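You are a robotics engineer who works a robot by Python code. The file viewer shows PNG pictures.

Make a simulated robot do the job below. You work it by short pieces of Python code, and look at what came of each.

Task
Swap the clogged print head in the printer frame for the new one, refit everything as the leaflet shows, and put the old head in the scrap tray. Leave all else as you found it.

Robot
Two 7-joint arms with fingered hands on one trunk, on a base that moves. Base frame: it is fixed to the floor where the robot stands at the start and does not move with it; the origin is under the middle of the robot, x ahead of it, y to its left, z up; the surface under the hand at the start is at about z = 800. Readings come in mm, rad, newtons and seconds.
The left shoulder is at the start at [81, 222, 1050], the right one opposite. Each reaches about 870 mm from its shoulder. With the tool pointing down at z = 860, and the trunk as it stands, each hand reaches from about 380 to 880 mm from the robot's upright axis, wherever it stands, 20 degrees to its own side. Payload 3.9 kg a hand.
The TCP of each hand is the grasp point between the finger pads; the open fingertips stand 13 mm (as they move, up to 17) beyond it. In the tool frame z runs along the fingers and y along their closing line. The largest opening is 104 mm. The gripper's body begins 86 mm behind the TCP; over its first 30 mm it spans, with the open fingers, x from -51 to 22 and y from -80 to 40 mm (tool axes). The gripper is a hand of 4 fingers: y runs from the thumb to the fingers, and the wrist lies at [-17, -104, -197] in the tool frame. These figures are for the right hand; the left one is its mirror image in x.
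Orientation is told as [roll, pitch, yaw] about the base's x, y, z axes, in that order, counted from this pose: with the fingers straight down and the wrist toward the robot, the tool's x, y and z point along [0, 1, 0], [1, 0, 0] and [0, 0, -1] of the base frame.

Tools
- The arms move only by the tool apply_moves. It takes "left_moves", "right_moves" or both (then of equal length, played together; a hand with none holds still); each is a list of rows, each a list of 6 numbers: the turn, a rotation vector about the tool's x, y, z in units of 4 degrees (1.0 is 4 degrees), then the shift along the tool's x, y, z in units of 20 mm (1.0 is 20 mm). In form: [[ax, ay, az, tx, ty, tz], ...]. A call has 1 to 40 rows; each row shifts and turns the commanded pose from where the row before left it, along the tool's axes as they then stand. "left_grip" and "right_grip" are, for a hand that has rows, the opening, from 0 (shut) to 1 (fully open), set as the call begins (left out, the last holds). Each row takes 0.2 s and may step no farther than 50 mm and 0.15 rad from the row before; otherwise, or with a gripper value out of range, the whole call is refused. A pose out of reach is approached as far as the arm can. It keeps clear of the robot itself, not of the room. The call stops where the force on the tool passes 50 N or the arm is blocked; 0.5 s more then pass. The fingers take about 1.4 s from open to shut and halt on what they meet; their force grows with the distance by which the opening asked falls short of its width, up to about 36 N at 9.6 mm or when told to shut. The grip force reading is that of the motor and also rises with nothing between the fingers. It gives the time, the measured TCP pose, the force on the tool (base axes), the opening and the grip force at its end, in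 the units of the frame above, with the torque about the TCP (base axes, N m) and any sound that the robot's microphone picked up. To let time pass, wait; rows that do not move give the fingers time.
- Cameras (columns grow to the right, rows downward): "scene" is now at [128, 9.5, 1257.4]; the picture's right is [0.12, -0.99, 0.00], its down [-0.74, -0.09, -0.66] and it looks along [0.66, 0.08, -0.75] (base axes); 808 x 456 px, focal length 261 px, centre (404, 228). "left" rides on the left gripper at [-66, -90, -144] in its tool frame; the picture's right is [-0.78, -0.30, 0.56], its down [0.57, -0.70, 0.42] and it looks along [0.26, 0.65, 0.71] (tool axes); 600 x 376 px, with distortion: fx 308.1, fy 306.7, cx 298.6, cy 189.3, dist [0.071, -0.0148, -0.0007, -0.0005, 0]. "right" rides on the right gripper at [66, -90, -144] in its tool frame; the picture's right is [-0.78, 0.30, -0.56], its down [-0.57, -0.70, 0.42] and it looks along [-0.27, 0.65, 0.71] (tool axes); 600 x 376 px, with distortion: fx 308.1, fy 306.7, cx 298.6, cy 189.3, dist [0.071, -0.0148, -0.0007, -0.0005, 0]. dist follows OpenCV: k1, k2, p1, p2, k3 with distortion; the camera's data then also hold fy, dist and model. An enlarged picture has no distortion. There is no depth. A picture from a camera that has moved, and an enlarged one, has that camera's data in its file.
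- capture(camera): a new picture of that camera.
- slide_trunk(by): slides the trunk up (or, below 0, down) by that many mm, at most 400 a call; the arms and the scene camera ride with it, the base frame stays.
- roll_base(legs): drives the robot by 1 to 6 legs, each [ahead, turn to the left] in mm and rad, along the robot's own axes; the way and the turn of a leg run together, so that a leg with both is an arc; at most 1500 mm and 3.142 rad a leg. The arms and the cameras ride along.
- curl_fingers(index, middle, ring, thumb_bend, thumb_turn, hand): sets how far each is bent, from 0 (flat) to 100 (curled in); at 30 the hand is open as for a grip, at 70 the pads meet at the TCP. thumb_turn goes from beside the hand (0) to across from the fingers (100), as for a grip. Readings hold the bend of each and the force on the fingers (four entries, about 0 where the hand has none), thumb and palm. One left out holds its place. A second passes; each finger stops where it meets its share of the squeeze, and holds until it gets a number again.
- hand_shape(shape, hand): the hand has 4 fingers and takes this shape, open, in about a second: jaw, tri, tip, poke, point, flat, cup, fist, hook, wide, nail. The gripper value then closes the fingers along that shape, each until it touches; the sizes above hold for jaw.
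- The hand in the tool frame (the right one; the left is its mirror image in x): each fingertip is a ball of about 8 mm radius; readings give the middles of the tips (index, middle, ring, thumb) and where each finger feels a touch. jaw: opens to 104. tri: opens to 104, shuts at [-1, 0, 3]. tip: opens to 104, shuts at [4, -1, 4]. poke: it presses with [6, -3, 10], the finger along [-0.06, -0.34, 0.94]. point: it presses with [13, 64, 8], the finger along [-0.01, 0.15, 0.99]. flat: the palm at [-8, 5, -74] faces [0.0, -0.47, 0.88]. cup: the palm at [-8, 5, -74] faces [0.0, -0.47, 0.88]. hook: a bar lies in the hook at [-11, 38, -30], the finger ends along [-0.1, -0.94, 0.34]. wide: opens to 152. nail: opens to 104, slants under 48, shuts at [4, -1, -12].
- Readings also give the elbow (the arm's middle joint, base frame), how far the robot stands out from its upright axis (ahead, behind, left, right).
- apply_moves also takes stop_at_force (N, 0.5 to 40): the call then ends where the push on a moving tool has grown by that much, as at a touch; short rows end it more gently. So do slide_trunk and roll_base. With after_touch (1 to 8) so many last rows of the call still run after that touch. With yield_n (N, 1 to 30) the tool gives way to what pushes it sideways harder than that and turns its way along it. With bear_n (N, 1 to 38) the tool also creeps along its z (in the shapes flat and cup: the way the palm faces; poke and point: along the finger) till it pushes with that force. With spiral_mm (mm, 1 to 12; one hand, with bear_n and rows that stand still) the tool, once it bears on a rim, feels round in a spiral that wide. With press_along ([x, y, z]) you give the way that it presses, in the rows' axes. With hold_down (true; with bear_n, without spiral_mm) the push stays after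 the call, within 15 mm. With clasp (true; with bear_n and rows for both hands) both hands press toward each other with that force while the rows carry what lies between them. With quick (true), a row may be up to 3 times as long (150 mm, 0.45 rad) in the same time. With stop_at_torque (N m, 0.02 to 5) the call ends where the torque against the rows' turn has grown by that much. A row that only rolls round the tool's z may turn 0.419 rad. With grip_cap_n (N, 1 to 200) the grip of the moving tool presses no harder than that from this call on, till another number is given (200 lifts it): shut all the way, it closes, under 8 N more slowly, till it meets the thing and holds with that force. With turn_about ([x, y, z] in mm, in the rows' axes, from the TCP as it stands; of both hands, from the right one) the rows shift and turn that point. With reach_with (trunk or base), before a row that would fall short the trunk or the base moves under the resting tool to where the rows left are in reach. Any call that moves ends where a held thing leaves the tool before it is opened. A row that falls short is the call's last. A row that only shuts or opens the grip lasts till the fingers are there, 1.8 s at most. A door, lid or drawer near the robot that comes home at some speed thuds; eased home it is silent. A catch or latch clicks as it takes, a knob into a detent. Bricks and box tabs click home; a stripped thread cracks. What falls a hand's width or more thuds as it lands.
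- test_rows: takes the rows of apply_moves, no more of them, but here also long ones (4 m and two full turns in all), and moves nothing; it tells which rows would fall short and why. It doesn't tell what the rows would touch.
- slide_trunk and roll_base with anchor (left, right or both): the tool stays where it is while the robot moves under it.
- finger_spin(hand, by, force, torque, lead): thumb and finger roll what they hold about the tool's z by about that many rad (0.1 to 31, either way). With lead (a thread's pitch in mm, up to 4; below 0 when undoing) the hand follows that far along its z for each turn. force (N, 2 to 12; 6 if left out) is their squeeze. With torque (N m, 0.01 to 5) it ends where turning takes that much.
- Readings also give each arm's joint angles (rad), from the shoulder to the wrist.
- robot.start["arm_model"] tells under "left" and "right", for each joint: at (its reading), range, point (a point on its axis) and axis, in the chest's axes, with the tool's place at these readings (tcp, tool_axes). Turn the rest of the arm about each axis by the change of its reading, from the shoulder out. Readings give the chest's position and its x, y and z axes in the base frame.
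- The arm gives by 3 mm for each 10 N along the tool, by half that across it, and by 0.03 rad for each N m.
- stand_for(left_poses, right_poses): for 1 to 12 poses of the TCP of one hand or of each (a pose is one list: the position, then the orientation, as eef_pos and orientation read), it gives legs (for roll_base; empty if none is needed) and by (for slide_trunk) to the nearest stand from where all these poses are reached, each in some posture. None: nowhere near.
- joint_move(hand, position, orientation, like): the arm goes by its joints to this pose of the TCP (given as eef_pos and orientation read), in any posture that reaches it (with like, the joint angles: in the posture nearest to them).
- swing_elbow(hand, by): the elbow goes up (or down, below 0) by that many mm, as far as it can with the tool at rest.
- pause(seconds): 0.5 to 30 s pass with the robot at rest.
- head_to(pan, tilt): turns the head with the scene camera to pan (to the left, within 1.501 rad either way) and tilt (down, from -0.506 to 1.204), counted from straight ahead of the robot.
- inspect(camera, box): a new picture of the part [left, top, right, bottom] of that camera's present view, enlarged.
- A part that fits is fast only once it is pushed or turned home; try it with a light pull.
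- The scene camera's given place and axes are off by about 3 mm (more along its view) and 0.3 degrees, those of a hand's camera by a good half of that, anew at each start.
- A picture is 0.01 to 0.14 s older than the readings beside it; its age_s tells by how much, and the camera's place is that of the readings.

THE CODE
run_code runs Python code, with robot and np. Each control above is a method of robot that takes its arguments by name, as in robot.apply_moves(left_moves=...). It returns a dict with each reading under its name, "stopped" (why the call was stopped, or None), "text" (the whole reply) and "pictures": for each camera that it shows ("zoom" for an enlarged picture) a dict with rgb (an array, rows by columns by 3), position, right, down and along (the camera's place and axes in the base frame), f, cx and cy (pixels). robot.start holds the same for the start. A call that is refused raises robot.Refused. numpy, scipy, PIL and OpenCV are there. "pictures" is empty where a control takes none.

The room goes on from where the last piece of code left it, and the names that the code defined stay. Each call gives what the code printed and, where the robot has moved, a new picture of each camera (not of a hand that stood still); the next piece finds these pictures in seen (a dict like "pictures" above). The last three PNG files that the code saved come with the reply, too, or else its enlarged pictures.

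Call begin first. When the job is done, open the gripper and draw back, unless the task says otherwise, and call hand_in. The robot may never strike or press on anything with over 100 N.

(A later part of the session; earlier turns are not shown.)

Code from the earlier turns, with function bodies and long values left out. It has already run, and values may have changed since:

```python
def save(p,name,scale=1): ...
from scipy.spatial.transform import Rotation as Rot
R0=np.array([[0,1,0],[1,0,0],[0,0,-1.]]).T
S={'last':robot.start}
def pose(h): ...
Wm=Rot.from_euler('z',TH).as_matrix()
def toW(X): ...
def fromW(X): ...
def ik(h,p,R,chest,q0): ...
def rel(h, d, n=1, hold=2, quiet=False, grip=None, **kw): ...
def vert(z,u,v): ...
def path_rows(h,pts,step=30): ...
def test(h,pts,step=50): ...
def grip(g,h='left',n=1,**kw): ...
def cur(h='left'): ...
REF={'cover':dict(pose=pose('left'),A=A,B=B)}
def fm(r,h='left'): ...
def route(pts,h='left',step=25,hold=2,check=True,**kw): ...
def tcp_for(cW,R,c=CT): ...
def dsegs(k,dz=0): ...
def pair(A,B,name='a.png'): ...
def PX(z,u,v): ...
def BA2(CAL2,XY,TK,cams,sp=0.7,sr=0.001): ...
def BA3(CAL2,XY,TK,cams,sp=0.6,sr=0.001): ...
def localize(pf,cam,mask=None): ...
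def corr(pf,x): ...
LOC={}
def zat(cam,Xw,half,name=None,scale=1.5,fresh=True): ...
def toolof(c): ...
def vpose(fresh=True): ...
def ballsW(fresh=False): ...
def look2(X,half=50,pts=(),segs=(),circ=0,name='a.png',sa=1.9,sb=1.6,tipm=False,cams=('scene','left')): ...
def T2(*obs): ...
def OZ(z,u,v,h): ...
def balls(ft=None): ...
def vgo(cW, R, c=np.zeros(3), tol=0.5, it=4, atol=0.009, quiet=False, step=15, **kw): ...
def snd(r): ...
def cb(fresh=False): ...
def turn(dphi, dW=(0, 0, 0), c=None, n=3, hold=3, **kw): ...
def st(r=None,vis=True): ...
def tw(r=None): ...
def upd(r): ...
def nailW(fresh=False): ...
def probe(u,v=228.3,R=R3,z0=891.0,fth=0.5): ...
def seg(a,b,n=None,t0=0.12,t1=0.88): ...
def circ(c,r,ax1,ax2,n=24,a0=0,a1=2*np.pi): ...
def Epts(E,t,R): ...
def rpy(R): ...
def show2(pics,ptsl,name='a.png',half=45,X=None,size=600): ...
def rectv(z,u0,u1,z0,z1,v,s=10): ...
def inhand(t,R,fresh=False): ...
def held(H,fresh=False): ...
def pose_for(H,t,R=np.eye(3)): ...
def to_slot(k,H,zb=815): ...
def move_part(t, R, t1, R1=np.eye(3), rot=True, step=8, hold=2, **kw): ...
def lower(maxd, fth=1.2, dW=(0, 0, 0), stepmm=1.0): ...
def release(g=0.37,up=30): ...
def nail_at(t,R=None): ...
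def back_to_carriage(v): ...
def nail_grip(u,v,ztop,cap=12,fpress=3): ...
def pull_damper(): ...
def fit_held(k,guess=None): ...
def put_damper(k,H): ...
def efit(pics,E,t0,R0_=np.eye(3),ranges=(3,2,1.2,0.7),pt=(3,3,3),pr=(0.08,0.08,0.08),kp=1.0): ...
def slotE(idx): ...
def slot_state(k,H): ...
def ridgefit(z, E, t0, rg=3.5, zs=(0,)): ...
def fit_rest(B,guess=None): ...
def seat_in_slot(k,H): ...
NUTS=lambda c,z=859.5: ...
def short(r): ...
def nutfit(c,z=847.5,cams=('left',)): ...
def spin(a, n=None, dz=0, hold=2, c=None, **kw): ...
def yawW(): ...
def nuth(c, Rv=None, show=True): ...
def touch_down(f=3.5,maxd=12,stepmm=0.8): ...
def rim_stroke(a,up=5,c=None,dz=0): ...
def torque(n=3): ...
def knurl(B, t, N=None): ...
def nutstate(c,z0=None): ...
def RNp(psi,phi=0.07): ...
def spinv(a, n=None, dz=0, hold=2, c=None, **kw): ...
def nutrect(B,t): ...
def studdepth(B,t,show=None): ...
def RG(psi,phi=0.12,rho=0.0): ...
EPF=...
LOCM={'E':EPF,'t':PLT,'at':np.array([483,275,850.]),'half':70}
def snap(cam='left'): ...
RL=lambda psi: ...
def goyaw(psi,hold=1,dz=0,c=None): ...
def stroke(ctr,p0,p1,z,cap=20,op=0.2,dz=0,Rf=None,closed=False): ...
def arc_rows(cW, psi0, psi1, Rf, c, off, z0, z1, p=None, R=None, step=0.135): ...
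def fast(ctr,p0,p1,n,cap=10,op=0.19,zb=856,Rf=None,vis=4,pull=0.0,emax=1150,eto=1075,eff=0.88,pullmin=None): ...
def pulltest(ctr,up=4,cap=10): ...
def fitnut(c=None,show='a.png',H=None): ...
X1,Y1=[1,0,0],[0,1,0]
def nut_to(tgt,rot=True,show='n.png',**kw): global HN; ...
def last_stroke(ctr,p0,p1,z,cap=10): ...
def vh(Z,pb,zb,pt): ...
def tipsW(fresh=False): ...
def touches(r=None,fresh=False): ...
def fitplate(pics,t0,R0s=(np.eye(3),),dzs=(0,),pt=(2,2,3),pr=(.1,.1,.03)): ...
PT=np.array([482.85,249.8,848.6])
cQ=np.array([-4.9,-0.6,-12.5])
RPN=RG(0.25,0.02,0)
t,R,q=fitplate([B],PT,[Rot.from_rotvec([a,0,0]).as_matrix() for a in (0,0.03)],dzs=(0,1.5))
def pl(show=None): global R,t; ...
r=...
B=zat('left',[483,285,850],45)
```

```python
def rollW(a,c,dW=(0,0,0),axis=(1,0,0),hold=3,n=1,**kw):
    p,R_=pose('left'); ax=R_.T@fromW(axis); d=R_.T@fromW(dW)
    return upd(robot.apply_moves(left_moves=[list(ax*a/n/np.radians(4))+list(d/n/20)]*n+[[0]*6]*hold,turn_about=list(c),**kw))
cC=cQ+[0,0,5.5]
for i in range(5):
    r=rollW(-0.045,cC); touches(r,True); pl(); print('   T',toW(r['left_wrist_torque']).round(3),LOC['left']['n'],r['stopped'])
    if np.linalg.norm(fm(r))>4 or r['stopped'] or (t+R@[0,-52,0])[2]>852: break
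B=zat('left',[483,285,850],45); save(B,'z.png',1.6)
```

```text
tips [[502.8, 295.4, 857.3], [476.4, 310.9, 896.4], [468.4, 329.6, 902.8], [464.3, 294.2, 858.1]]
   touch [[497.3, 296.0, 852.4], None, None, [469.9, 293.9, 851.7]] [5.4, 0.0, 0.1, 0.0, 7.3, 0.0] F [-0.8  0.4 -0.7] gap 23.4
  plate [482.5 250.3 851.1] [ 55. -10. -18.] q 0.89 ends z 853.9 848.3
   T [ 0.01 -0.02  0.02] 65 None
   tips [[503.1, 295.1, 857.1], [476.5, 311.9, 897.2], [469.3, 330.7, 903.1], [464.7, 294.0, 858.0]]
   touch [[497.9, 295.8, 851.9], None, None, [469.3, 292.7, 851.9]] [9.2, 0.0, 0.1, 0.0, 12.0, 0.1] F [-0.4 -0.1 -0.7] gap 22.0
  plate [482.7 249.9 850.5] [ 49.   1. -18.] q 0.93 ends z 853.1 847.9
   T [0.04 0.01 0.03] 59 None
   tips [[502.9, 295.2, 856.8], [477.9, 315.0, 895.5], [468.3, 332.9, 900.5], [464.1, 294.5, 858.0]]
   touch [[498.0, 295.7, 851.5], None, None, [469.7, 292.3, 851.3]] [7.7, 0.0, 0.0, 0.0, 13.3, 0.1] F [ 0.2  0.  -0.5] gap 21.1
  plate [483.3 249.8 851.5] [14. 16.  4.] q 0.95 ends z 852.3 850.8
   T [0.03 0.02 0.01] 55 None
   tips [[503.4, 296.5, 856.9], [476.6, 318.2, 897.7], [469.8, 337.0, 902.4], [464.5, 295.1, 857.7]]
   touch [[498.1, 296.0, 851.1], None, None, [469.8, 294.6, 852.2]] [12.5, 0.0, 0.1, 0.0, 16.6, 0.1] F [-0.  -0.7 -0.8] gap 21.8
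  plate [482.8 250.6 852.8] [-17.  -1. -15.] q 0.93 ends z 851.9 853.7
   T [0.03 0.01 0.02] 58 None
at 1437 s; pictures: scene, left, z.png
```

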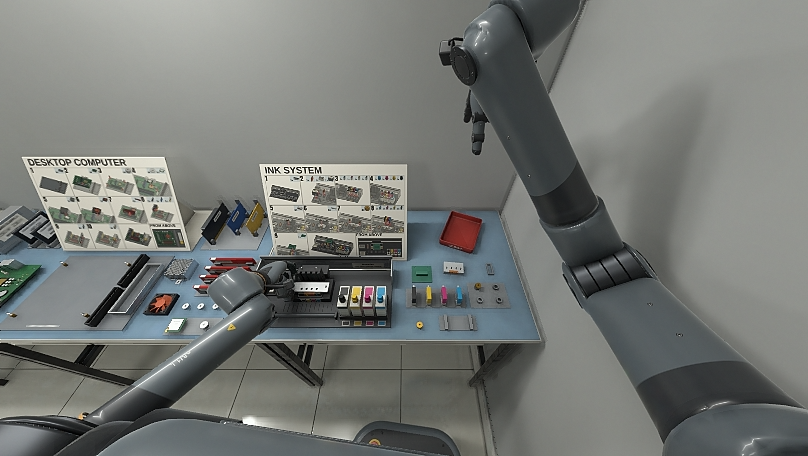

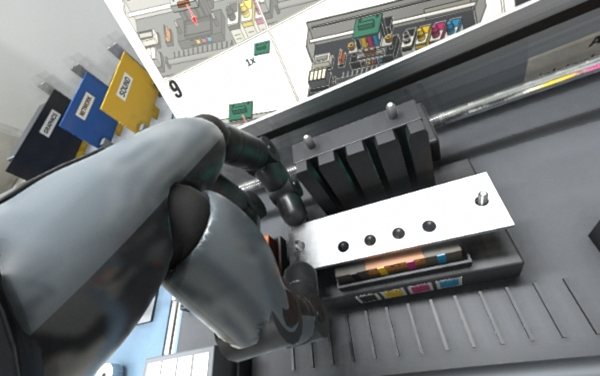

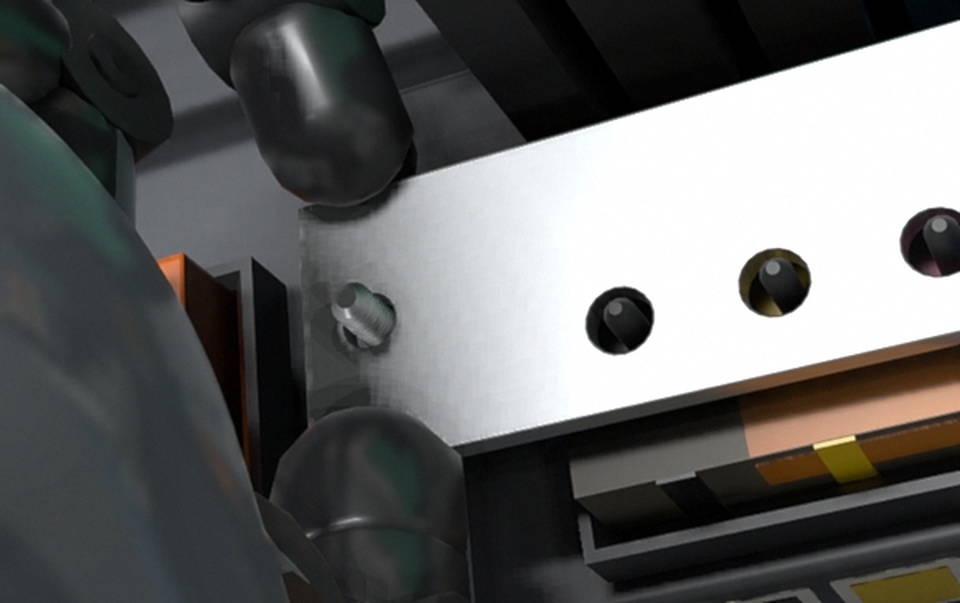

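```python
r=upd(robot.pause(seconds=4)); touches(r,True); pl()
if (t+R@[0,-52,0])[2]>852:
    for i in range(7):
        r=rel('left',[0,0,2.0],hold=3,quiet=True); print(fm(r).round(1),r['left_finger forces'],r['stopped'],snd(r)); pl()
        if fm(r)[2]<-3 or r['stopped'] or abs(R[2,1])>0.08: break
touches(r,True); pl('a.png')
```

```text
tips [[503.5, 296.5, 856.7], [476.7, 318.2, 897.4], [469.9, 336.9, 902.2], [464.6, 295.1, 857.4]]
   touch [[497.4, 296.8, 850.4], None, None, [469.2, 294.0, 851.2]] [12.5, 0.1, 0.1, 0.1, 16.6, 0.0] F [ 0.3 -0.5 -0.6] gap 21.8
  plate [482.7 250.6 852.9] [-23.   4. -16.] q 0.95 ends z 851.7 854.1
[-0.1 -0.6 -1.1] [13.3, 0.0, 0.0, 0.0, 19.9, 0.1] None []
  plate [483.4 250.6 855.2] [-47. -14.  -5.] q 0.95 ends z 852.8 857.7
[-0.  -0.1 -0.8] [12.0, 0.0, 0.1, 0.0, 13.8, 0.1] None []
  plate [483.5 250.7 858.8] [-73.  -9.  15.] q 0.93 ends z 855.1 862.6
[ 0.  -0.1 -0.7] [12.1, 0.0, 0.0, 0.0, 13.8, 0.0] None []
  plate [484.  250.7 860.6] [-67.  -3.  21.] q 0.93 ends z 857.1 864.1
[ 0.1 -0.  -0.4] [12.1, 0.0, 0.0, 0.0, 13.6, 0.1] None []
  plate [484.2 250.3 862.9] [-68.  -9.  22.] q 0.94 ends z 859.4 866.5
[ 0.1 -0.2 -0.6] [12.2, 0.0, 0.0, 0.0, 13.6, 0.1] None []
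  plate [484.3 250.3 864.5] [-68.  -8.  22.] q 0.93 ends z 861.0 868.0
[ 0.1  0.3 -0.6] [12.1, 0.0, 0.1, 0.1, 13.6, 0.0] None []
  plate [484.3 250.2 867.2] [-67.  -4.  24.] q 0.95 ends z 863.8 870.7
[ 0.4  0.1 -0.4] [11.1, 0.1, 0.0, 0.0, 12.5, 0.0] None []
  plate [483.  250.7 868.3] [-53. -29.  -4.] q 0.93 ends z 865.6 871.1
   tips [[502.2, 297.2, 871.6], [476.7, 317.2, 907.8], [468.4, 336.6, 911.8], [464.6, 296.2, 871.8]]
   touch [[497.7, 294.7, 866.9], None, None, [469.8, 293.8, 865.2]] [11.1, 0.1, 0.0, 0.0, 12.5, 0.0] F [ 0.4  0.1 -0.4] gap 22.1
  plate [482.9 250.8 868.5] [-58. -27.  -8.] q 0.92 ends z 865.5 871.5
at 1447 s; pictures: scene, left, a.png
```

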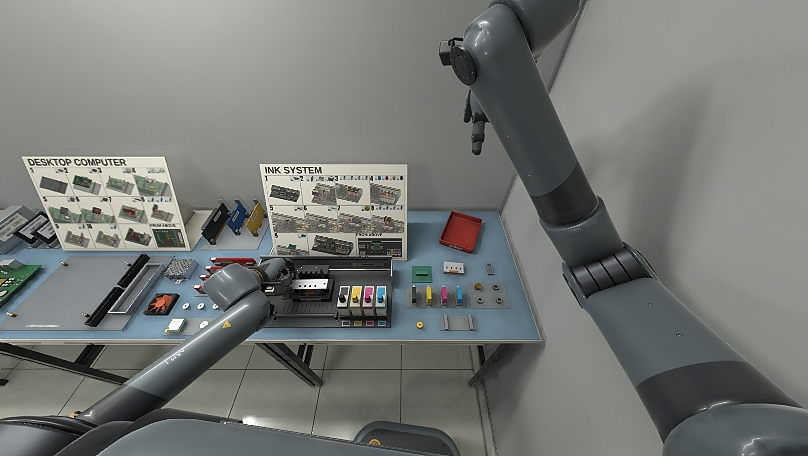

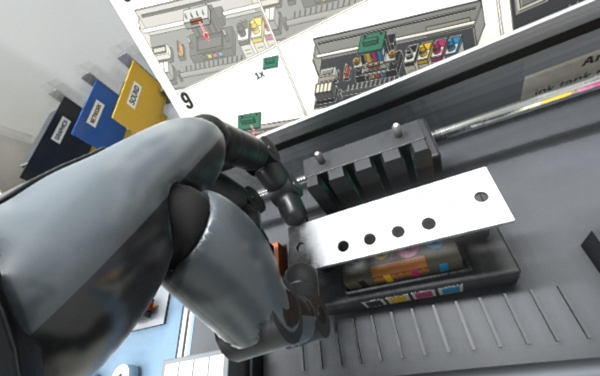

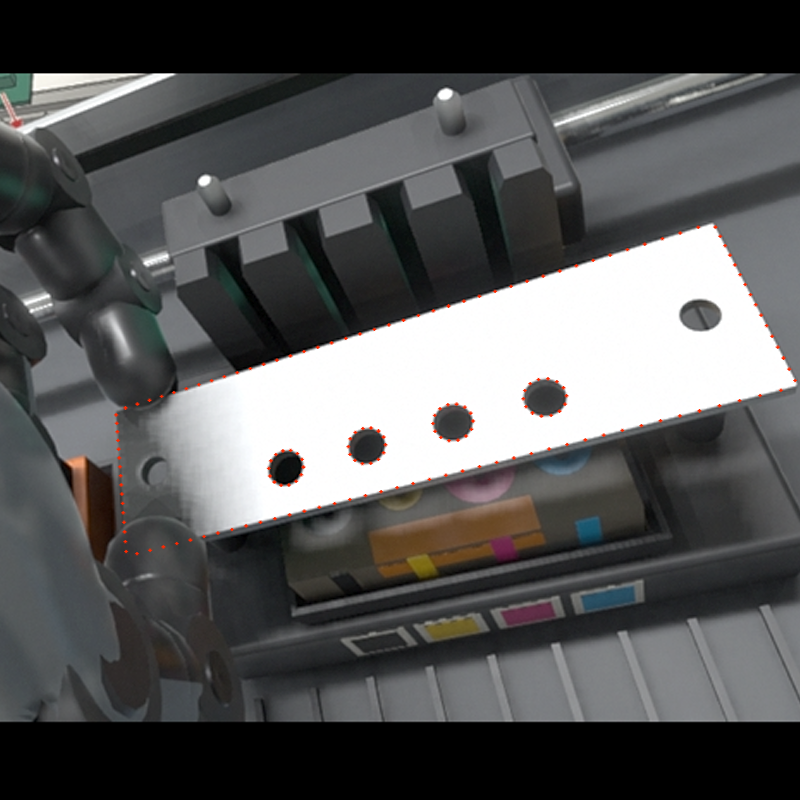

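```python
HP=inhand(t,R); REF['HP']=HP
pw,Rw=pose_for(HP,[393,-146,850],np.eye(3)); print(pw,rpy(Wm.T@Rw@R0.T))
c0=cur(); Rn_=pose('left')[1]
pts=[(c0+[-10,0,10],Rn_),(c0+[-15,0,75],Rw),([440,150,935],Rw),([400,-20,930],Rw),([pw[0],pw[1],890],Rw),(pw,Rw)]
print(test('left',pts))
r=route(pts[:2],step=10); print(r['left_finger forces']); t,R=held(HP,True); pl()
r=route(pts[2:],step=12); print(r['left_finger forces'],snd(r)); t,R=held(HP,True); pl('a.png'); print(LOC['left']['n'])
```

```text
[393.26 -97.66 842.5 ] [-108.   36.  265.]
every row is in reach
l t1450.1 W [467.1 299.1 933.1] o(mrad) [-115.   40.  258.] F [ 0.1 -0.  -0.9] gap 22.0 gF 9.8   
  elbow [-5.9, 467.0, 1148.6] [-0.443, 1.037, -0.133, 2.313, 0.356, -1.073, 1.115]
[12.3, 0.1, 0.0, 0.1, 13.3, 0.0]
  plate [467.9 250.3 940.3] [  4.  46. -10.] q 0.93 ends z 940.5 940.2
l t1459.1 W [396.2 -96.9 840.7] o(mrad) [-102.   36.  268.] F [-0.8  0.7 -1.4] gap 21.4 gF 11.9   
  elbow [143.8, 255.6, 1011.8] [0.206, 0.216, -1.194, 1.772, -0.353, -1.592, 1.665]
[14.0, 0.1, 0.1, 0.0, 21.9, 0.0] []
  plate [ 396.6 -146.4  848.6] [ 3. 43. 23.] q 0.95 ends z 848.8 848.4
40
at 1459 s; pictures: scene, left, a.png
```

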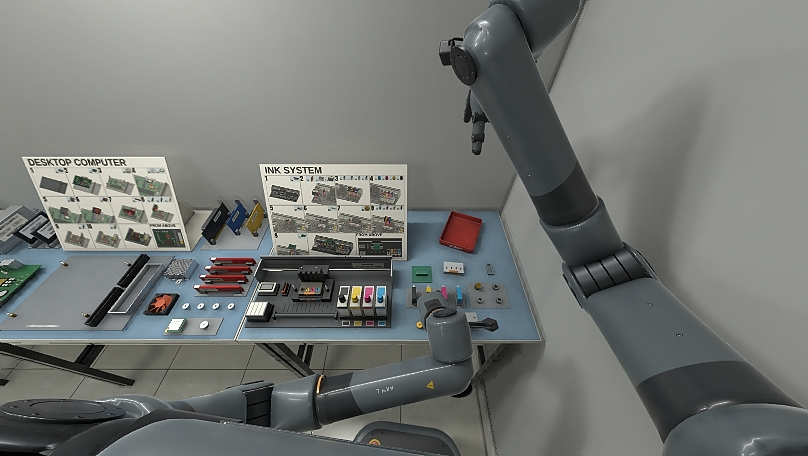

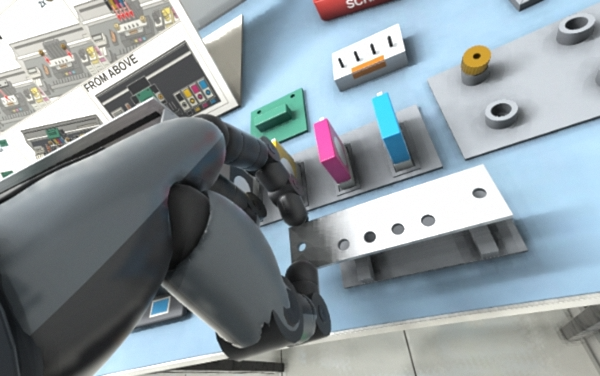

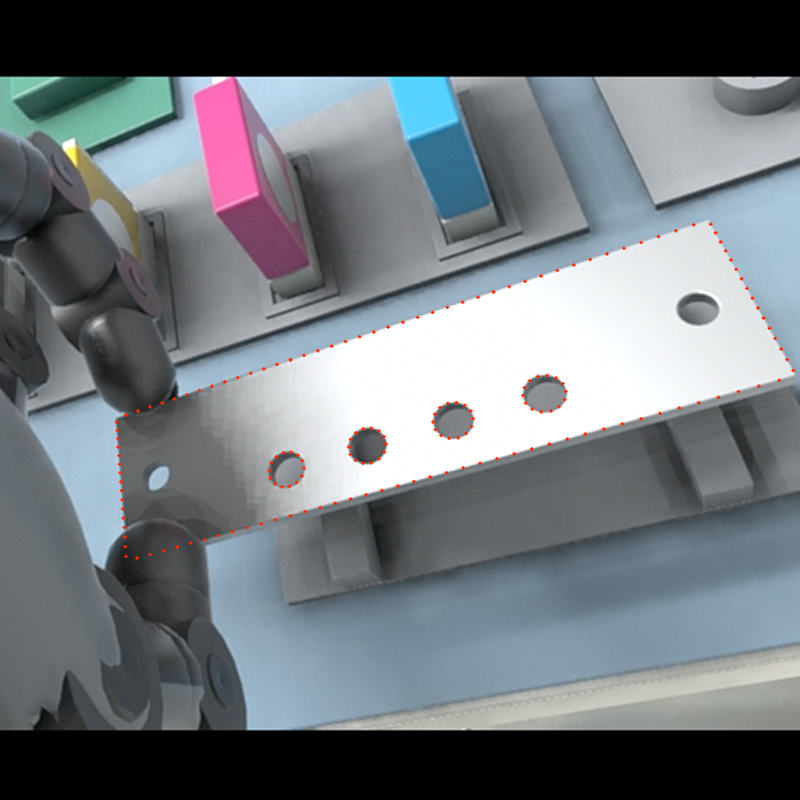

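```python
r=move_part(t,R,[393,-146,832],step=5,stop_at_force=2.5); print(r['stopped'],r['left_finger forces']); t,R=held(HP,True); pl(); HP=inhand(t,R)
if not r['stopped']:
    r=move_part(t,R,[393,-146,818],step=4,stop_at_force=2.5); print(r['stopped'],r['left_finger forces']); t,R=held(HP,True); pl('a.png'); HP=inhand(t,R)
touches(); print(LOC['left']['n'])
```

```text
None [14.3, 0.0, 0.0, 0.0, 22.0, 0.0]
  plate [ 394.1 -146.   832.5] [-2. -3. -4.] q 0.95 ends z 832.4 832.6
None [14.4, 0.1, 0.0, 0.1, 22.1, 0.0]
  plate [ 392.3 -147.4  817.2] [-0. -2.  5.] q 0.95 ends z 817.1 817.2
   tips [[411.4, -101.8, 822.0], [385.3, -82.4, 866.7], [378.4, -63.6, 869.8], [372.5, -104.0, 823.7]]
   touch [[406.4, -102.5, 817.0], None, None, [377.9, -103.7, 816.6]] [14.4, 0.1, 0.0, 0.1, 22.1, 0.0] F [-0.1 -0.6 -1. ] gap 21.4
36
at 1462 s; pictures: scene, left, a.png
```

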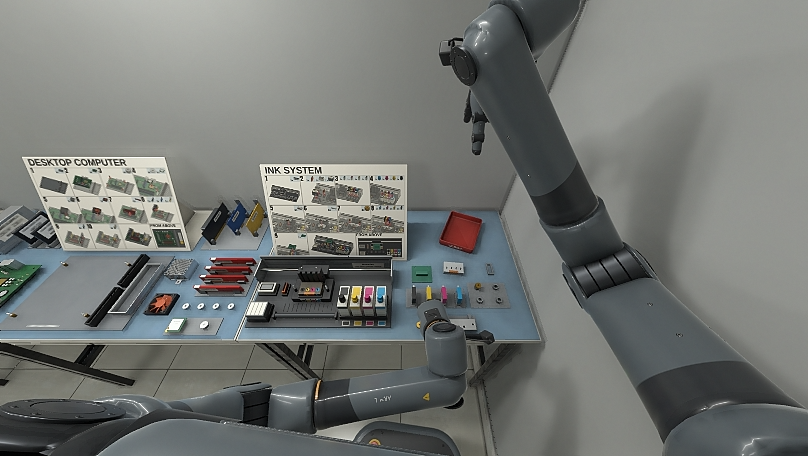

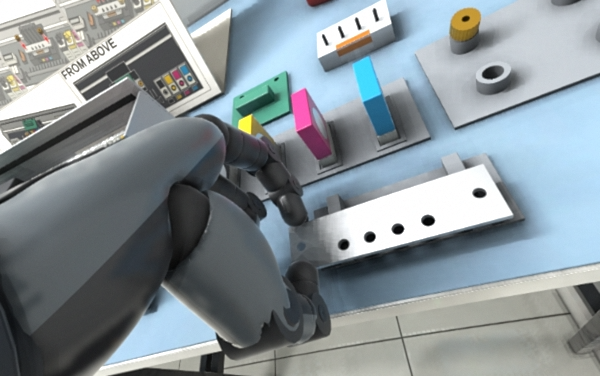

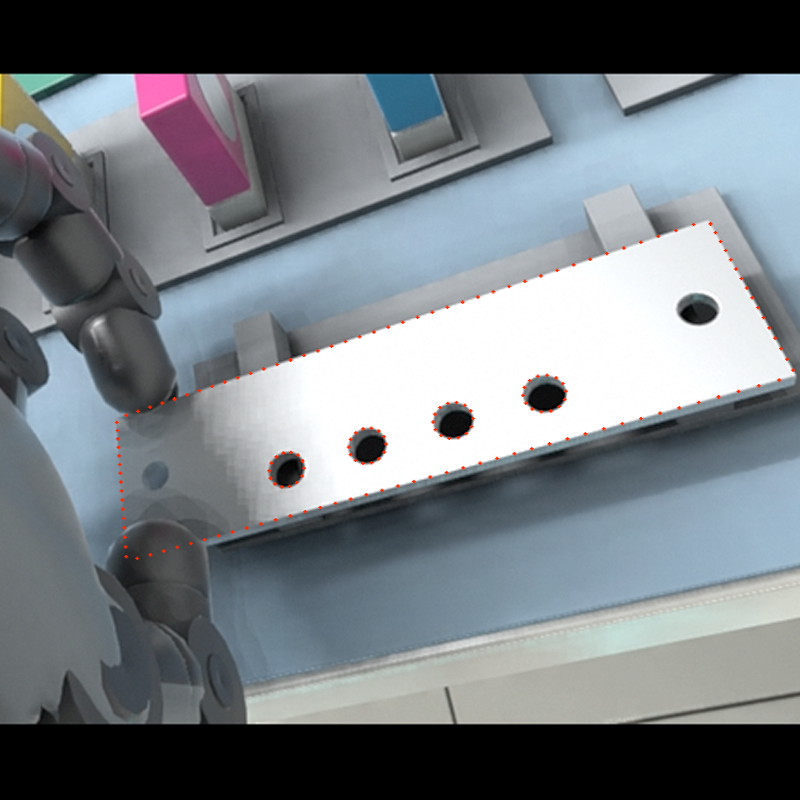

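```python
rel('left',[1.5,0,-1.5],hold=1,quiet=True); r=lower(5,fth=0.7,stepmm=0.8); t,R=held(HP,True); pl()
REF['plate_put']=(cur(),pose('left')[1],t.copy(),R.copy())
r=grip(0.32,n=3); touches(r,True); pl()
rel('left',[0,0,30],n=6,hold=1); pl('a.png'); PLR=(t.copy(),R.copy())
```

```text
lowered 2.4000000000000004 F [-0.1  0.4  0.7] []
  plate [ 393.6 -146.8  817.3] [-79. -17.   1.] q 0.94 ends z 813.2 821.4
l t1467.3 W [396.2 -98.5 805.9] o(mrad) [-118.   -7.  250.] F [ 0.1 -0.5  0. ] gap 33.6 gF 0.1   
   tips [[417.3, -100.4, 819.5], [385.4, -83.7, 850.6], [377.6, -65.2, 856.7], [368.3, -104.4, 820.0]]
   touch [None, None, None, None] [0.0, 0.0, 0.0, 0.0, 0.0, 0.0] F [-0.1 -0.2  0.3] gap 33.6
  plate [ 393.6 -146.9  815.1] [-8. 13. -4.] q 0.97 ends z 814.7 815.6
l t1468.9 W [393.9 -97.6 837.2] o(mrad) [-120.   -7.  250.] F [ 0.3 -0.4 -0.2] gap 33.6 gF 0.2   
  plate [ 394.5 -146.3  814.7] [-7. 21. -3.] q 0.92 ends z 814.3 815.1
at 1469 s; pictures: scene, left, a.png
```

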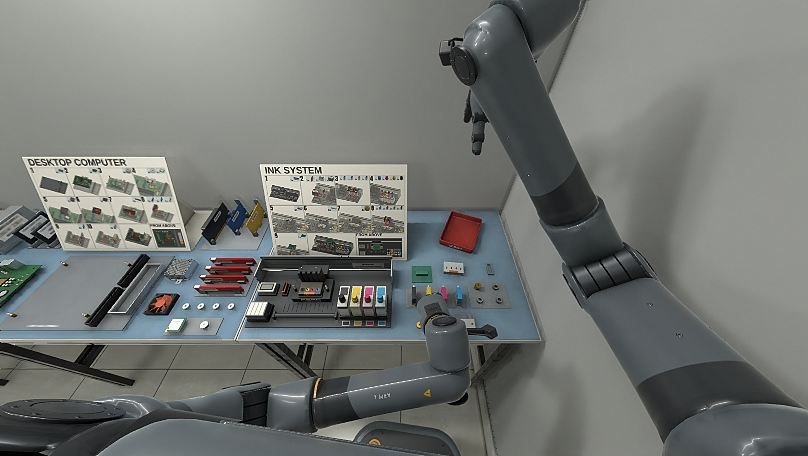

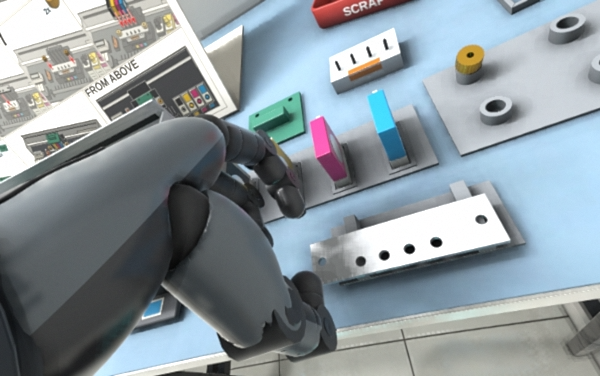

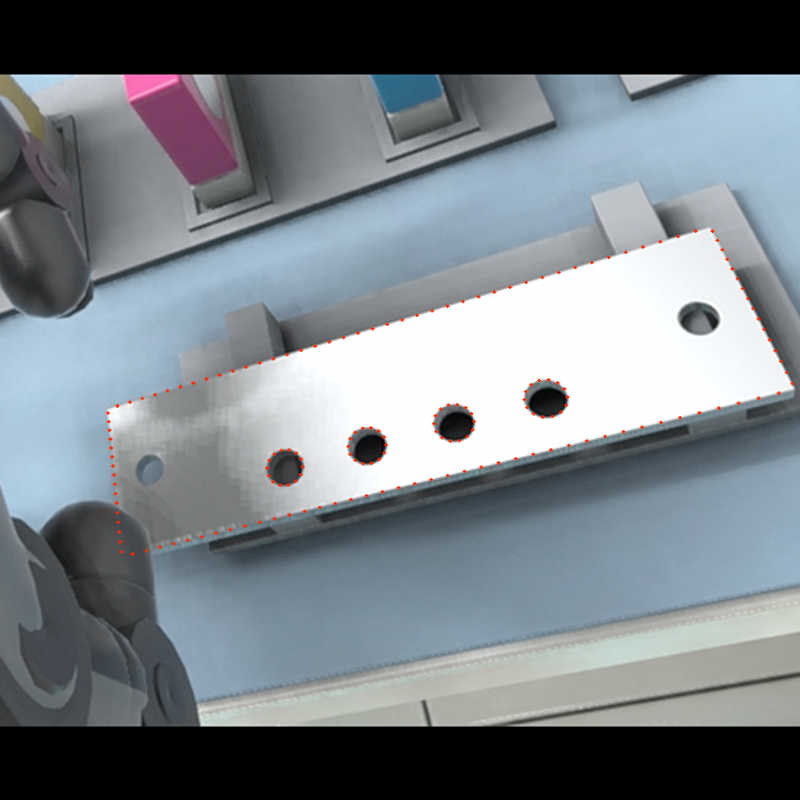

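```python
route([(cur()+[0,0,70],pose('left')[1]),([410,-10,945],RG(0.1,0,0)),([450,150,950],RG(0,0,0)),([470,310,925],RG(0,0,0))],step=25)
r=upd(robot.hand_shape(shape='tip',hand='left'))
A=zat('scene',[483,250,840],65); A['scale']=1.6; save(A,'s.png',1.6); B=zat('left',[483,250,840],68); B['scale']=2; save(B,'z.png',2); print(LOC['left']['n'])
```

```text
l t1473.6 W [470.6 310.6 925.1] o(mrad) [0. 1. 1.] F [ 0.3 -0.3 -0.2] gap 33.6 gF 0.1   
  elbow [2.3, 487.1, 1187.2] [-0.473, 1.183, -0.148, 2.274, 0.396, -0.89, 0.929]
277
at 1477 s; pictures: scene, left, s.png, z.png
```

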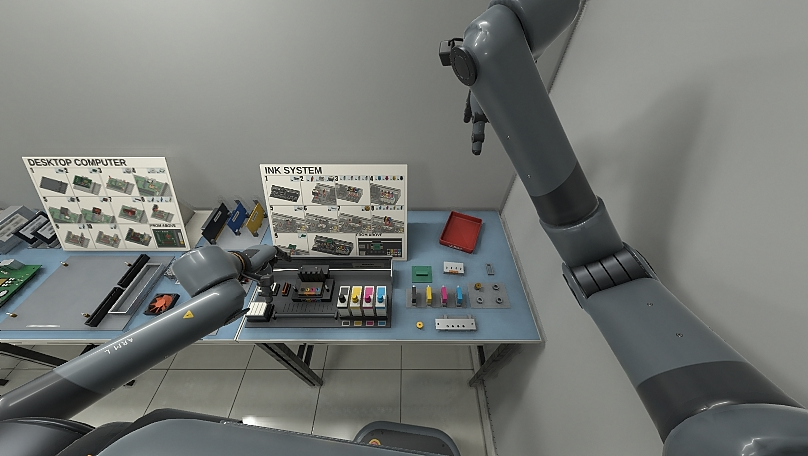

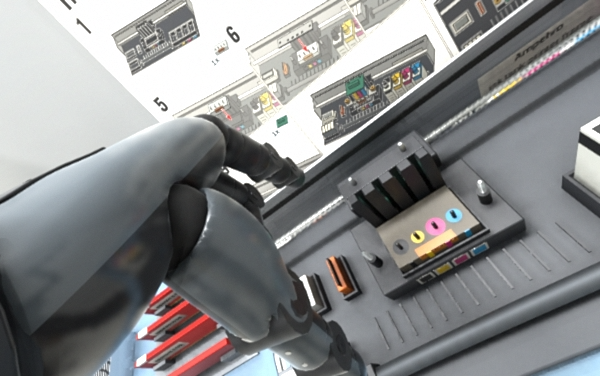

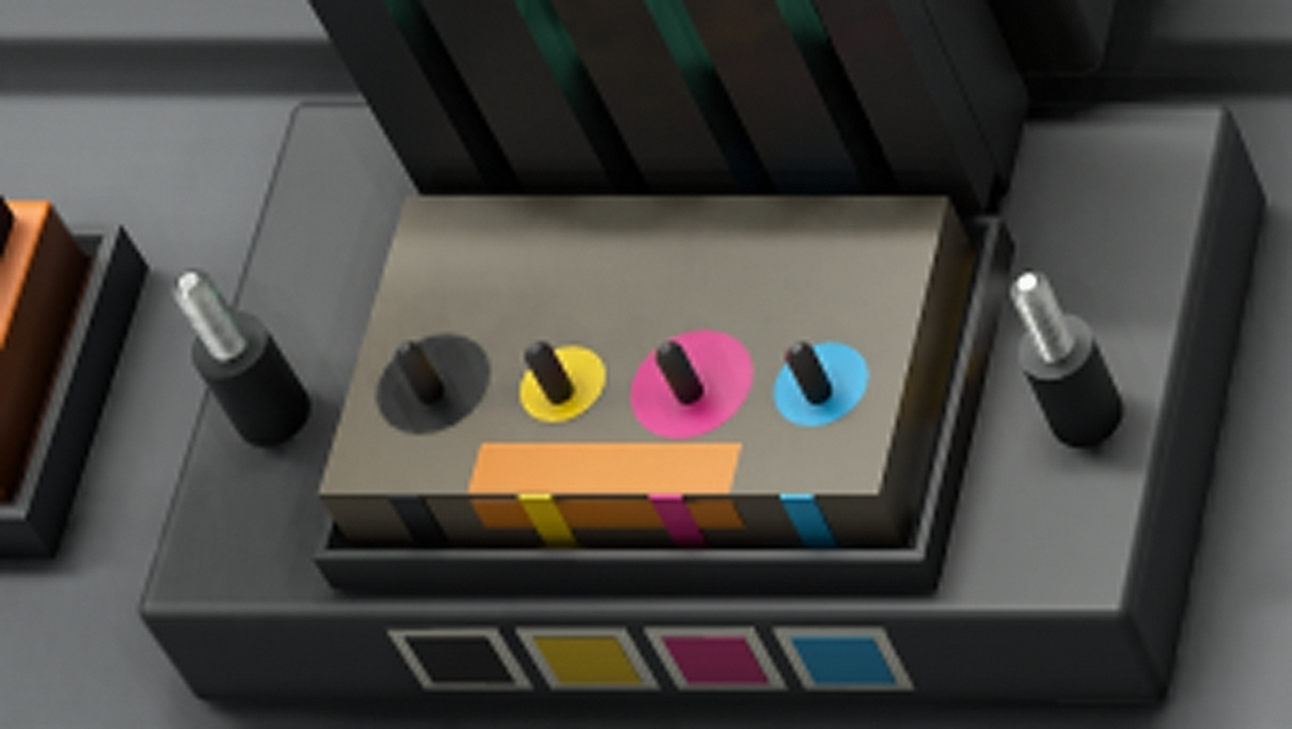

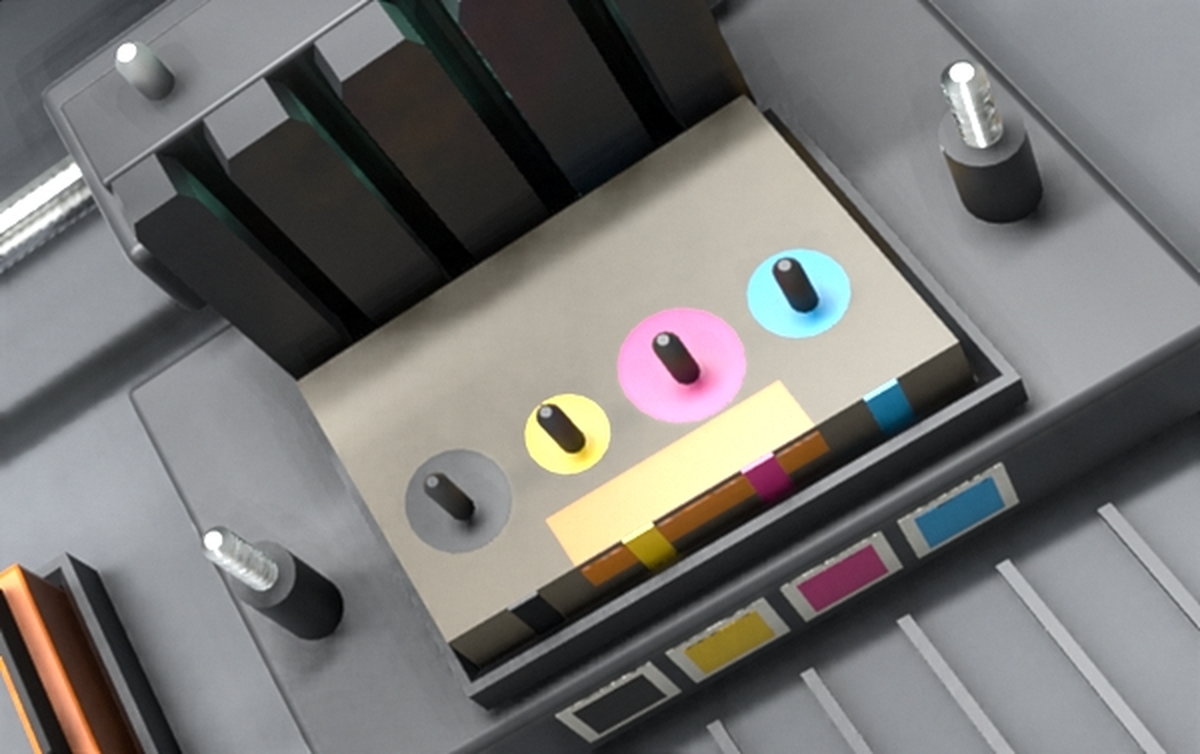

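```python
pairs={'head BL':((414,197),(299,380)),'head BR':((947,197),(748,94)),'head FR':((877,494),(959,343)),'head FL':((319,494),(448,645)),
'rim FL':((314,559),(469,695)),'rim FR':((925,559),(1020,376)),'rimbase FR':((936,591),(1028,403)),'rimbase FL':((334,591),(485,708)),
'stud L':((187,282),(213,541)),'stud R':((1028,282),(961,72)),'post R':((1056,347),(984,137)),'post L':((229,346),(263,573)),
'base BL':((296,103),(131,393)),'spike c':((799,346),(786,265)),'spike k':((406,346),(432,481)),'spike c base':((818,391),(803,298))}
for k,(a,b) in pairs.items():
    X,e=T2((A,*a),(B,*b)); print(k,X.round(1),e)
print([OZ(A,*p,828).round(1) for p in ((141,610),(1121,610),(1224,107))], [OZ(A,*p,834.5).round(1) for p in ((1002,217),(915,549),(329,549))],[OZ(A,*p,845.5).round(1) for p in ((1020,350),(1092,344))])
```

```text
head BL [502.  280.1 843.3] [0.07, 0.07]
head BR [500.4 220.  846. ] [0.14, 0.14]
head FR [464.8 220.3 845.5] [0.21, 0.21]
head FL [464.8 280.3 845. ] [0.32, 0.32]
rim FL [461.9 282.5 836.3] [0.11, 0.11]
rim FR [462.2 216.8 835.8] [0.14, 0.14]
rimbase FR [461.8 217.2 829. ] [0.21, 0.21]
rimbase FL [462.7 283.2 827.4] [0.01, 0.01]
stud L [482.9 295.1 858.5] [0.12, 0.12]
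stud R [483.  204.8 858.5] [0.09, 0.09]
post R [482.6 204.8 844.4] [0.39, 0.39]
post L [482.8 294.9 844.7] [0.08, 0.08]
base BL [521.8 302.9 829.1] [0.39, 0.39]
spike c [477.2 229.  854.8] [0.25, 0.25]
spike k [477.4 271.3 854.4] [0.21, 0.21]
spike c base [477.  229.2 845.6] [0.07, 0.07]
[array([460.2, 303.3, 828. ]), array([460.3, 196.9, 828. ]), array([522.5, 196.9, 828. ])] [array([504.6, 217.3, 834.5]), array([464.2, 218.6, 834.5]), array([464.1, 282. , 834.5])] [array([482.1, 208.3, 845.5]), array([482.8, 200.6, 845.5])]
at 1477 s; pictures: none, as the robot has not moved
```

```python
RH=RG(1.40,0,0)
pts=[([476,280,940],RG(0.7,0,0)),([476,250,940],RH),([476,250,847],RH)]
print(test('left',pts))
for ps in (1.3,):
    R_=RG(ps,0,0); r=robot.test_rows(left_moves=path_rows('left',pts[:2]+[([500,0,950],R_),([565,-163,880],R_),([565,-163,812],R_)],50)); print(r['text'][:900])
q=np.array(S['last']['left_joint angles']); ch=np.array(S['last']['chest position'])
for nm,tg,R_ in (('carriage',[476,250,847],RH),('new',[565,-163,812],RG(1.3,0,0)),('new-',[565,-163,812],RG(-1.5,0,0)),('front',[400,-20,812],RG(1.4,0,0)),('scrap',[690,-190,840],RG(-0.4,0,0))):
    for dz in (0,-60):
        o=ik('left',fromW(tg),R_,ch+[0,0,dz],q); print(nm,dz,o[0].round(2),'err %.1f mar %.2f j%d'%o[1:4],toW(o[4]).round())
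```

```text
every row is in reach
left hand would fall short: row 22, 23, 24 (row 22: the arm would meet the robot's body; short by 21.0 mm and 0.0 rad; the last pose is in reach with the trunk moved by -150.0 mm; with reach_with the robot looks for a place from which the rows are in reach)
left fingertips at the last pose, as now bent (base frame): [[600.0, -42.0, 807.0], [568.0, -97.0, 857.0], [549.0, -98.0, 865.0], [570.0, -154.0, 810.0]]
carriage 0 [-0.07 -0.02 -0.2   1.73 -0.68 -1.73  1.6 ] err 0.0 mar 0.28 j6 [ 104.  201. 1000.]
carriage -60 [-0.02 -0.09 -0.15  1.86 -0.77 -1.83  1.45] err 0.0 mar 0.18 j6 [114. 180. 942.]
new 0 [ 1.29 -0.39 -2.09  0.36  1.55 -1.41  2.56] err 19.5 mar 0.01 j2 [ 287.   11. 1176.]
new -60 [ 1.4  -0.39 -1.99  0.36  1.55 -1.55  2.51] err 8.2 mar 0.02 j2 [ 293.    2. 1141.]
new- 0 [ 0.77  0.1  -0.83  1.    1.06 -0.94 -0.73] err 0.0 mar 0.50 j2 [ 315.  164. 1095.]
new- -60 [ 0.75  0.14 -0.76  1.21  0.98 -1.09 -0.62] err 0.0 mar 0.54 j2 [ 315.  179. 1033.]
front 0 [ 0.05 -0.24 -0.77  1.35 -0.63 -1.98  2.22] err 0.0 mar 0.03 j6 [ 120.  121. 1015.]
front -60 [-0.04 -0.38 -0.67  1.46 -0.9  -2.01  2.02] err 0.0 mar 0.00 j6 [ 95.  87. 968.]
scrap 0 [ 1.31 -0.18 -2.19  0.36  1.55 -0.44  0.96] err 5.2 mar 0.22 j2 [ 331.   55. 1183.]
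scrap -60 [ 1.29  0.07 -1.58  0.74  0.93 -0.71  1.02] err 0.0 mar 0.47 j2 [ 369.  109. 1143.]
at 1480 s; pictures: scene
```

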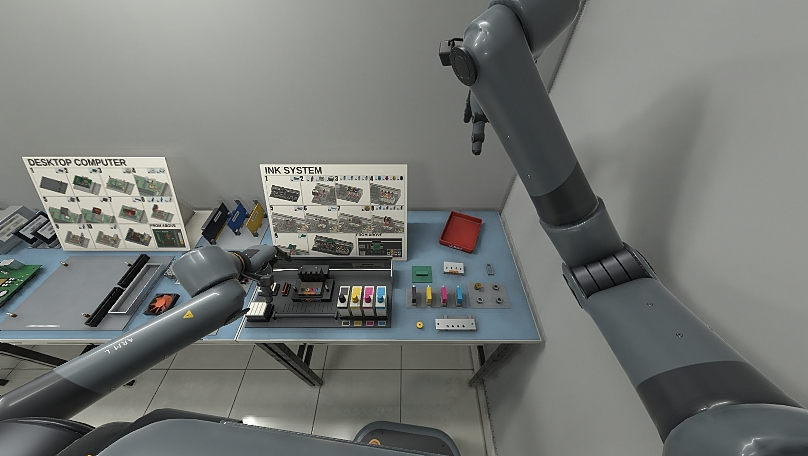

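```python
HC=np.array([482.6,250.1,845.4])
def rectE(u0,u1,v0,v1,z,d=2.5,sides='FBLR'):
    o=[]
    if 'F' in sides: o.append(seg([u0,v0,z],[u0,v1,z],d))
    if 'B' in sides: o.append(seg([u1,v0,z],[u1,v1,z],d))
    if 'R' in sides: o.append(seg([u0,v0,z],[u1,v0,z],d))
    if 'L' in sides: o.append(seg([u0,v1,z],[u1,v1,z],d))
    return np.vstack(o)
r=upd(robot.hand_shape(shape='tri',hand='left'))
route([([476,280,945],RG(0.7,0,0)),([476,250,935],RH)],step=25)
for g in (0.72,0.66,0.58,0.52):
    r=upd(robot.apply_moves(left_moves=[[0]*6]*3,left_grip=g,grip_cap_n=10)); print(g,r['left_finger_gap'],r['left_fingertips'],r['left_bend'])
r=upd(robot.apply_moves(left_moves=[[0]*6]*3,left_grip=0.66))
B=zat('left',[483,250,845],75); save(B,'z.png',1.6); print(LOC['left']['n'])
```

```text
l t1486.0 W [476.6 249.9 934.8] o(mrad) [  -3.   -6. 1400.] F [-0.2  0.   0.2] gap 97.0 gF 0.1   
  elbow [102.9, 249.4, 999.6] [0.019, 0.119, -0.264, 1.944, -0.574, -2.009, 1.553]
0.72 76.0 [[-11.6, 44.9, 3.6], [10.6, 44.8, 4.4], [30.2, -7.3, -54.0], [0.2, -44.8, 2.8]] [41.0, 41.0, 95.0, 41.0, 99.0]
0.66 69.4 [[-10.8, 42.4, 3.6], [11.2, 42.4, 3.8], [30.2, -7.3, -54.0], [-0.6, -41.8, 2.6]] [44.0, 44.0, 95.0, 43.0, 99.0]
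0.58 61.9 [[-9.7, 37.0, 4.3], [11.2, 37.8, 4.1], [30.2, -7.3, -54.0], [0.4, -39.1, 2.7]] [46.0, 47.0, 95.0, 46.0, 100.0]
0.52 54.0 [[-10.0, 35.0, 3.4], [10.7, 35.5, 3.5], [30.2, -7.3, -54.0], [-0.3, -35.1, 3.2]] [49.0, 49.0, 95.0, 48.0, 100.0]
62
at 1492 s; pictures: scene, left, z.png
```

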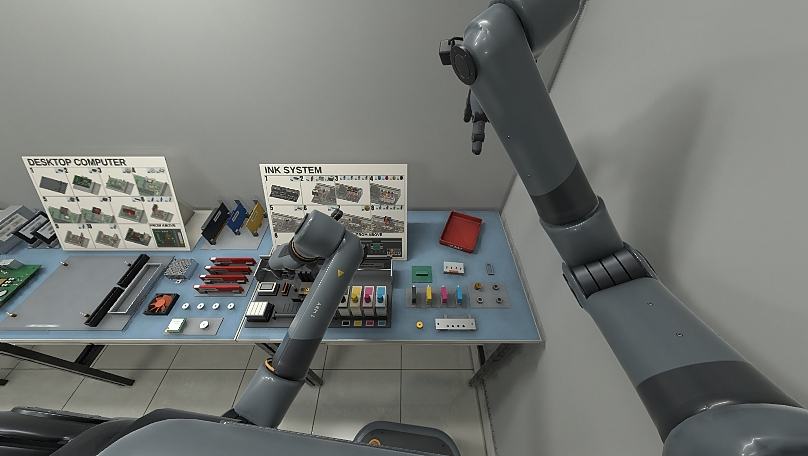

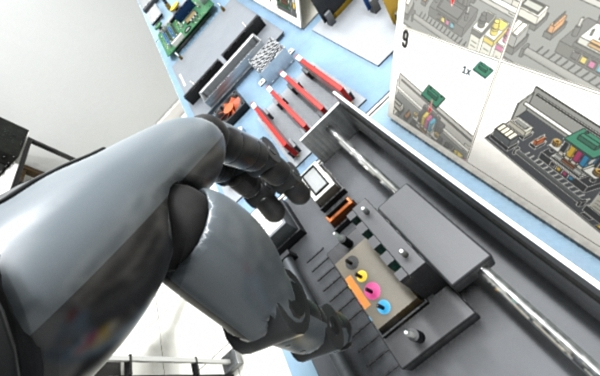

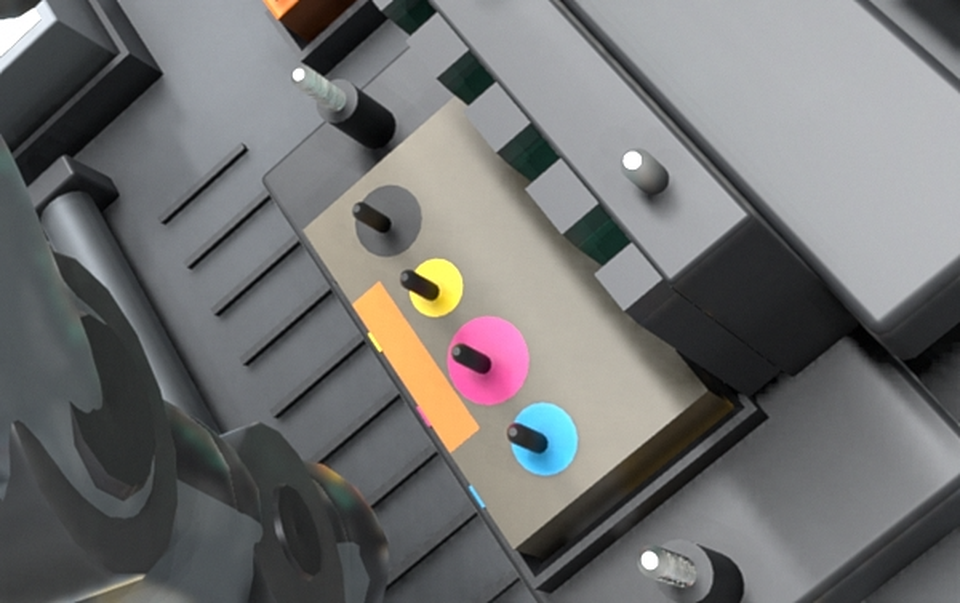

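```python
def rectE(u0,u1,v0,v1,z,sides='FBLR'):
    o=[]
    if 'F' in sides: o.append(seg([u0,v0,z],[u0,v1,z],t0=0.05,t1=0.95))
    if 'B' in sides: o.append(seg([u1,v0,z],[u1,v1,z],t0=0.05,t1=0.95))
    if 'R' in sides: o.append(seg([u0,v0,z],[u1,v0,z],t0=0.05,t1=0.95))
    if 'L' in sides: o.append(seg([u0,v1,z],[u1,v1,z],t0=0.05,t1=0.95))
    return np.vstack(o)
EHD=np.vstack([rectE(-18,18,-30,30,0)]+[circ([-5.6,v,9.1],0.75,X1,Y1,6) for v in (-21,-7,7,21)]+[rectE(-18,-12,-14,14,0,'BLR')])
ECAR=np.vstack([rectE(460.3,522,197,303,828.3,'FLR'),rectE(462,504,216.9,282.9,836,'FR'),rectE(510,522.1,219.6,280.2,888.3,'BLR'),rectE(524.3,554,210.8,288.8,852.5,'R')]+[circ([482.95,v,858.5],1.0,X1,Y1,8) for v in (204.85,295.05)]+[circ([517,v,895.5],1.0,X1,Y1,8) for v in (229.7,269.6)])
B=zat('left',[490,250,850],85)
t,R,q=efit([B],EHD,HC,pt=(2,2,2),pr=(.01,.01,.02)); print(t,rpy(R),q)
t2,R2,q2=efit([B],ECAR-np.r_[HC,0,0,0],HC,pt=(2,2,2),pr=(.001,.001,.001)); print(t2,q2)
show2([B],[np.vstack([Epts(EHD,t,R),Epts(ECAR-np.r_[HC,0,0,0],t2,R2)])],X=[490,250,850],half=85,size=1000,name='b.png')
LHEAD=dict(E=np.vstack([EHD,ECAR-np.r_[HC,0,0,0]]),t=HC.copy(),at=np.array([490,250,850.]),half=80); LCAR=dict(LHEAD,E=ECAR-np.r_[HC,0,0,0]); LOCM.update(LHEAD)
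RH=RG(1.41,0.018,0); grip(0.65,n=2)
for z in (895,870,858):
    vgo([477.2,250.3,z],RH,it=2,stop_at_force=3,step=8 if z>860 else 4); touches(None,True)
    if S['last']['stopped'] or np.linalg.norm(fm(S['last']))>2.5: break
B=zat('left',[483,250,845],75); save(B,'z.png',1.6)
```

```text
[483.24 249.89 845.83] [ 1.  1. -1.] 0.6752577319587629
[483.06 249.91 846.02] 0.6358695652173914
l t1493.3 W [476.7 250.3 934.6] o(mrad) [  -3.   -6. 1400.] F [ 0.8  0.6 -0.2] gap 68.9 gF 0.1   
vgo it 2 err [ 0.31 -0.47  0.41] ang [ 4. -1.  2.] n -56 F [-0.7  0.4  0.5]
   tips [[494.4, 291.4, 891.1], [473.1, 293.5, 891.3], [445.8, 247.7, 948.5], [470.4, 208.5, 891.6]]
   touch [None, None, None, None] [0.1, 0.0, 0.0, 0.1, 0.1, 0.0] F [0.  0.4 0.1] gap 69.7
vgo it 2 err [-0.34  0.27 -0.73] ang [ 5. -1. -1.] n -48 F [ 0.4  0.7 -0.2]
   tips [[495.0, 290.8, 867.1], [473.7, 292.8, 867.2], [446.5, 247.0, 924.5], [471.1, 207.8, 867.6]]
   touch [None, None, None, None] [0.0, 0.0, 0.0, 0.0, 0.1, 0.0] F [-0.2  0.4 -0.2] gap 69.7
vgo it 2 err [ 0.24  0.04 -0.5 ] ang [ 5. -1. -0.] n -53 F [0.3 0.2 0.4]
   tips [[494.4, 290.9, 854.9], [473.1, 293.0, 855.1], [445.9, 247.2, 912.4], [470.5, 208.0, 855.6]]
   touch [None, None, None, None] [0.0, 0.1, 0.0, 0.1, 0.0, 0.0] F [-0.4  0.2 -0.1] gap 69.7
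at 1501 s; pictures: scene, left, b.png, z.png
```

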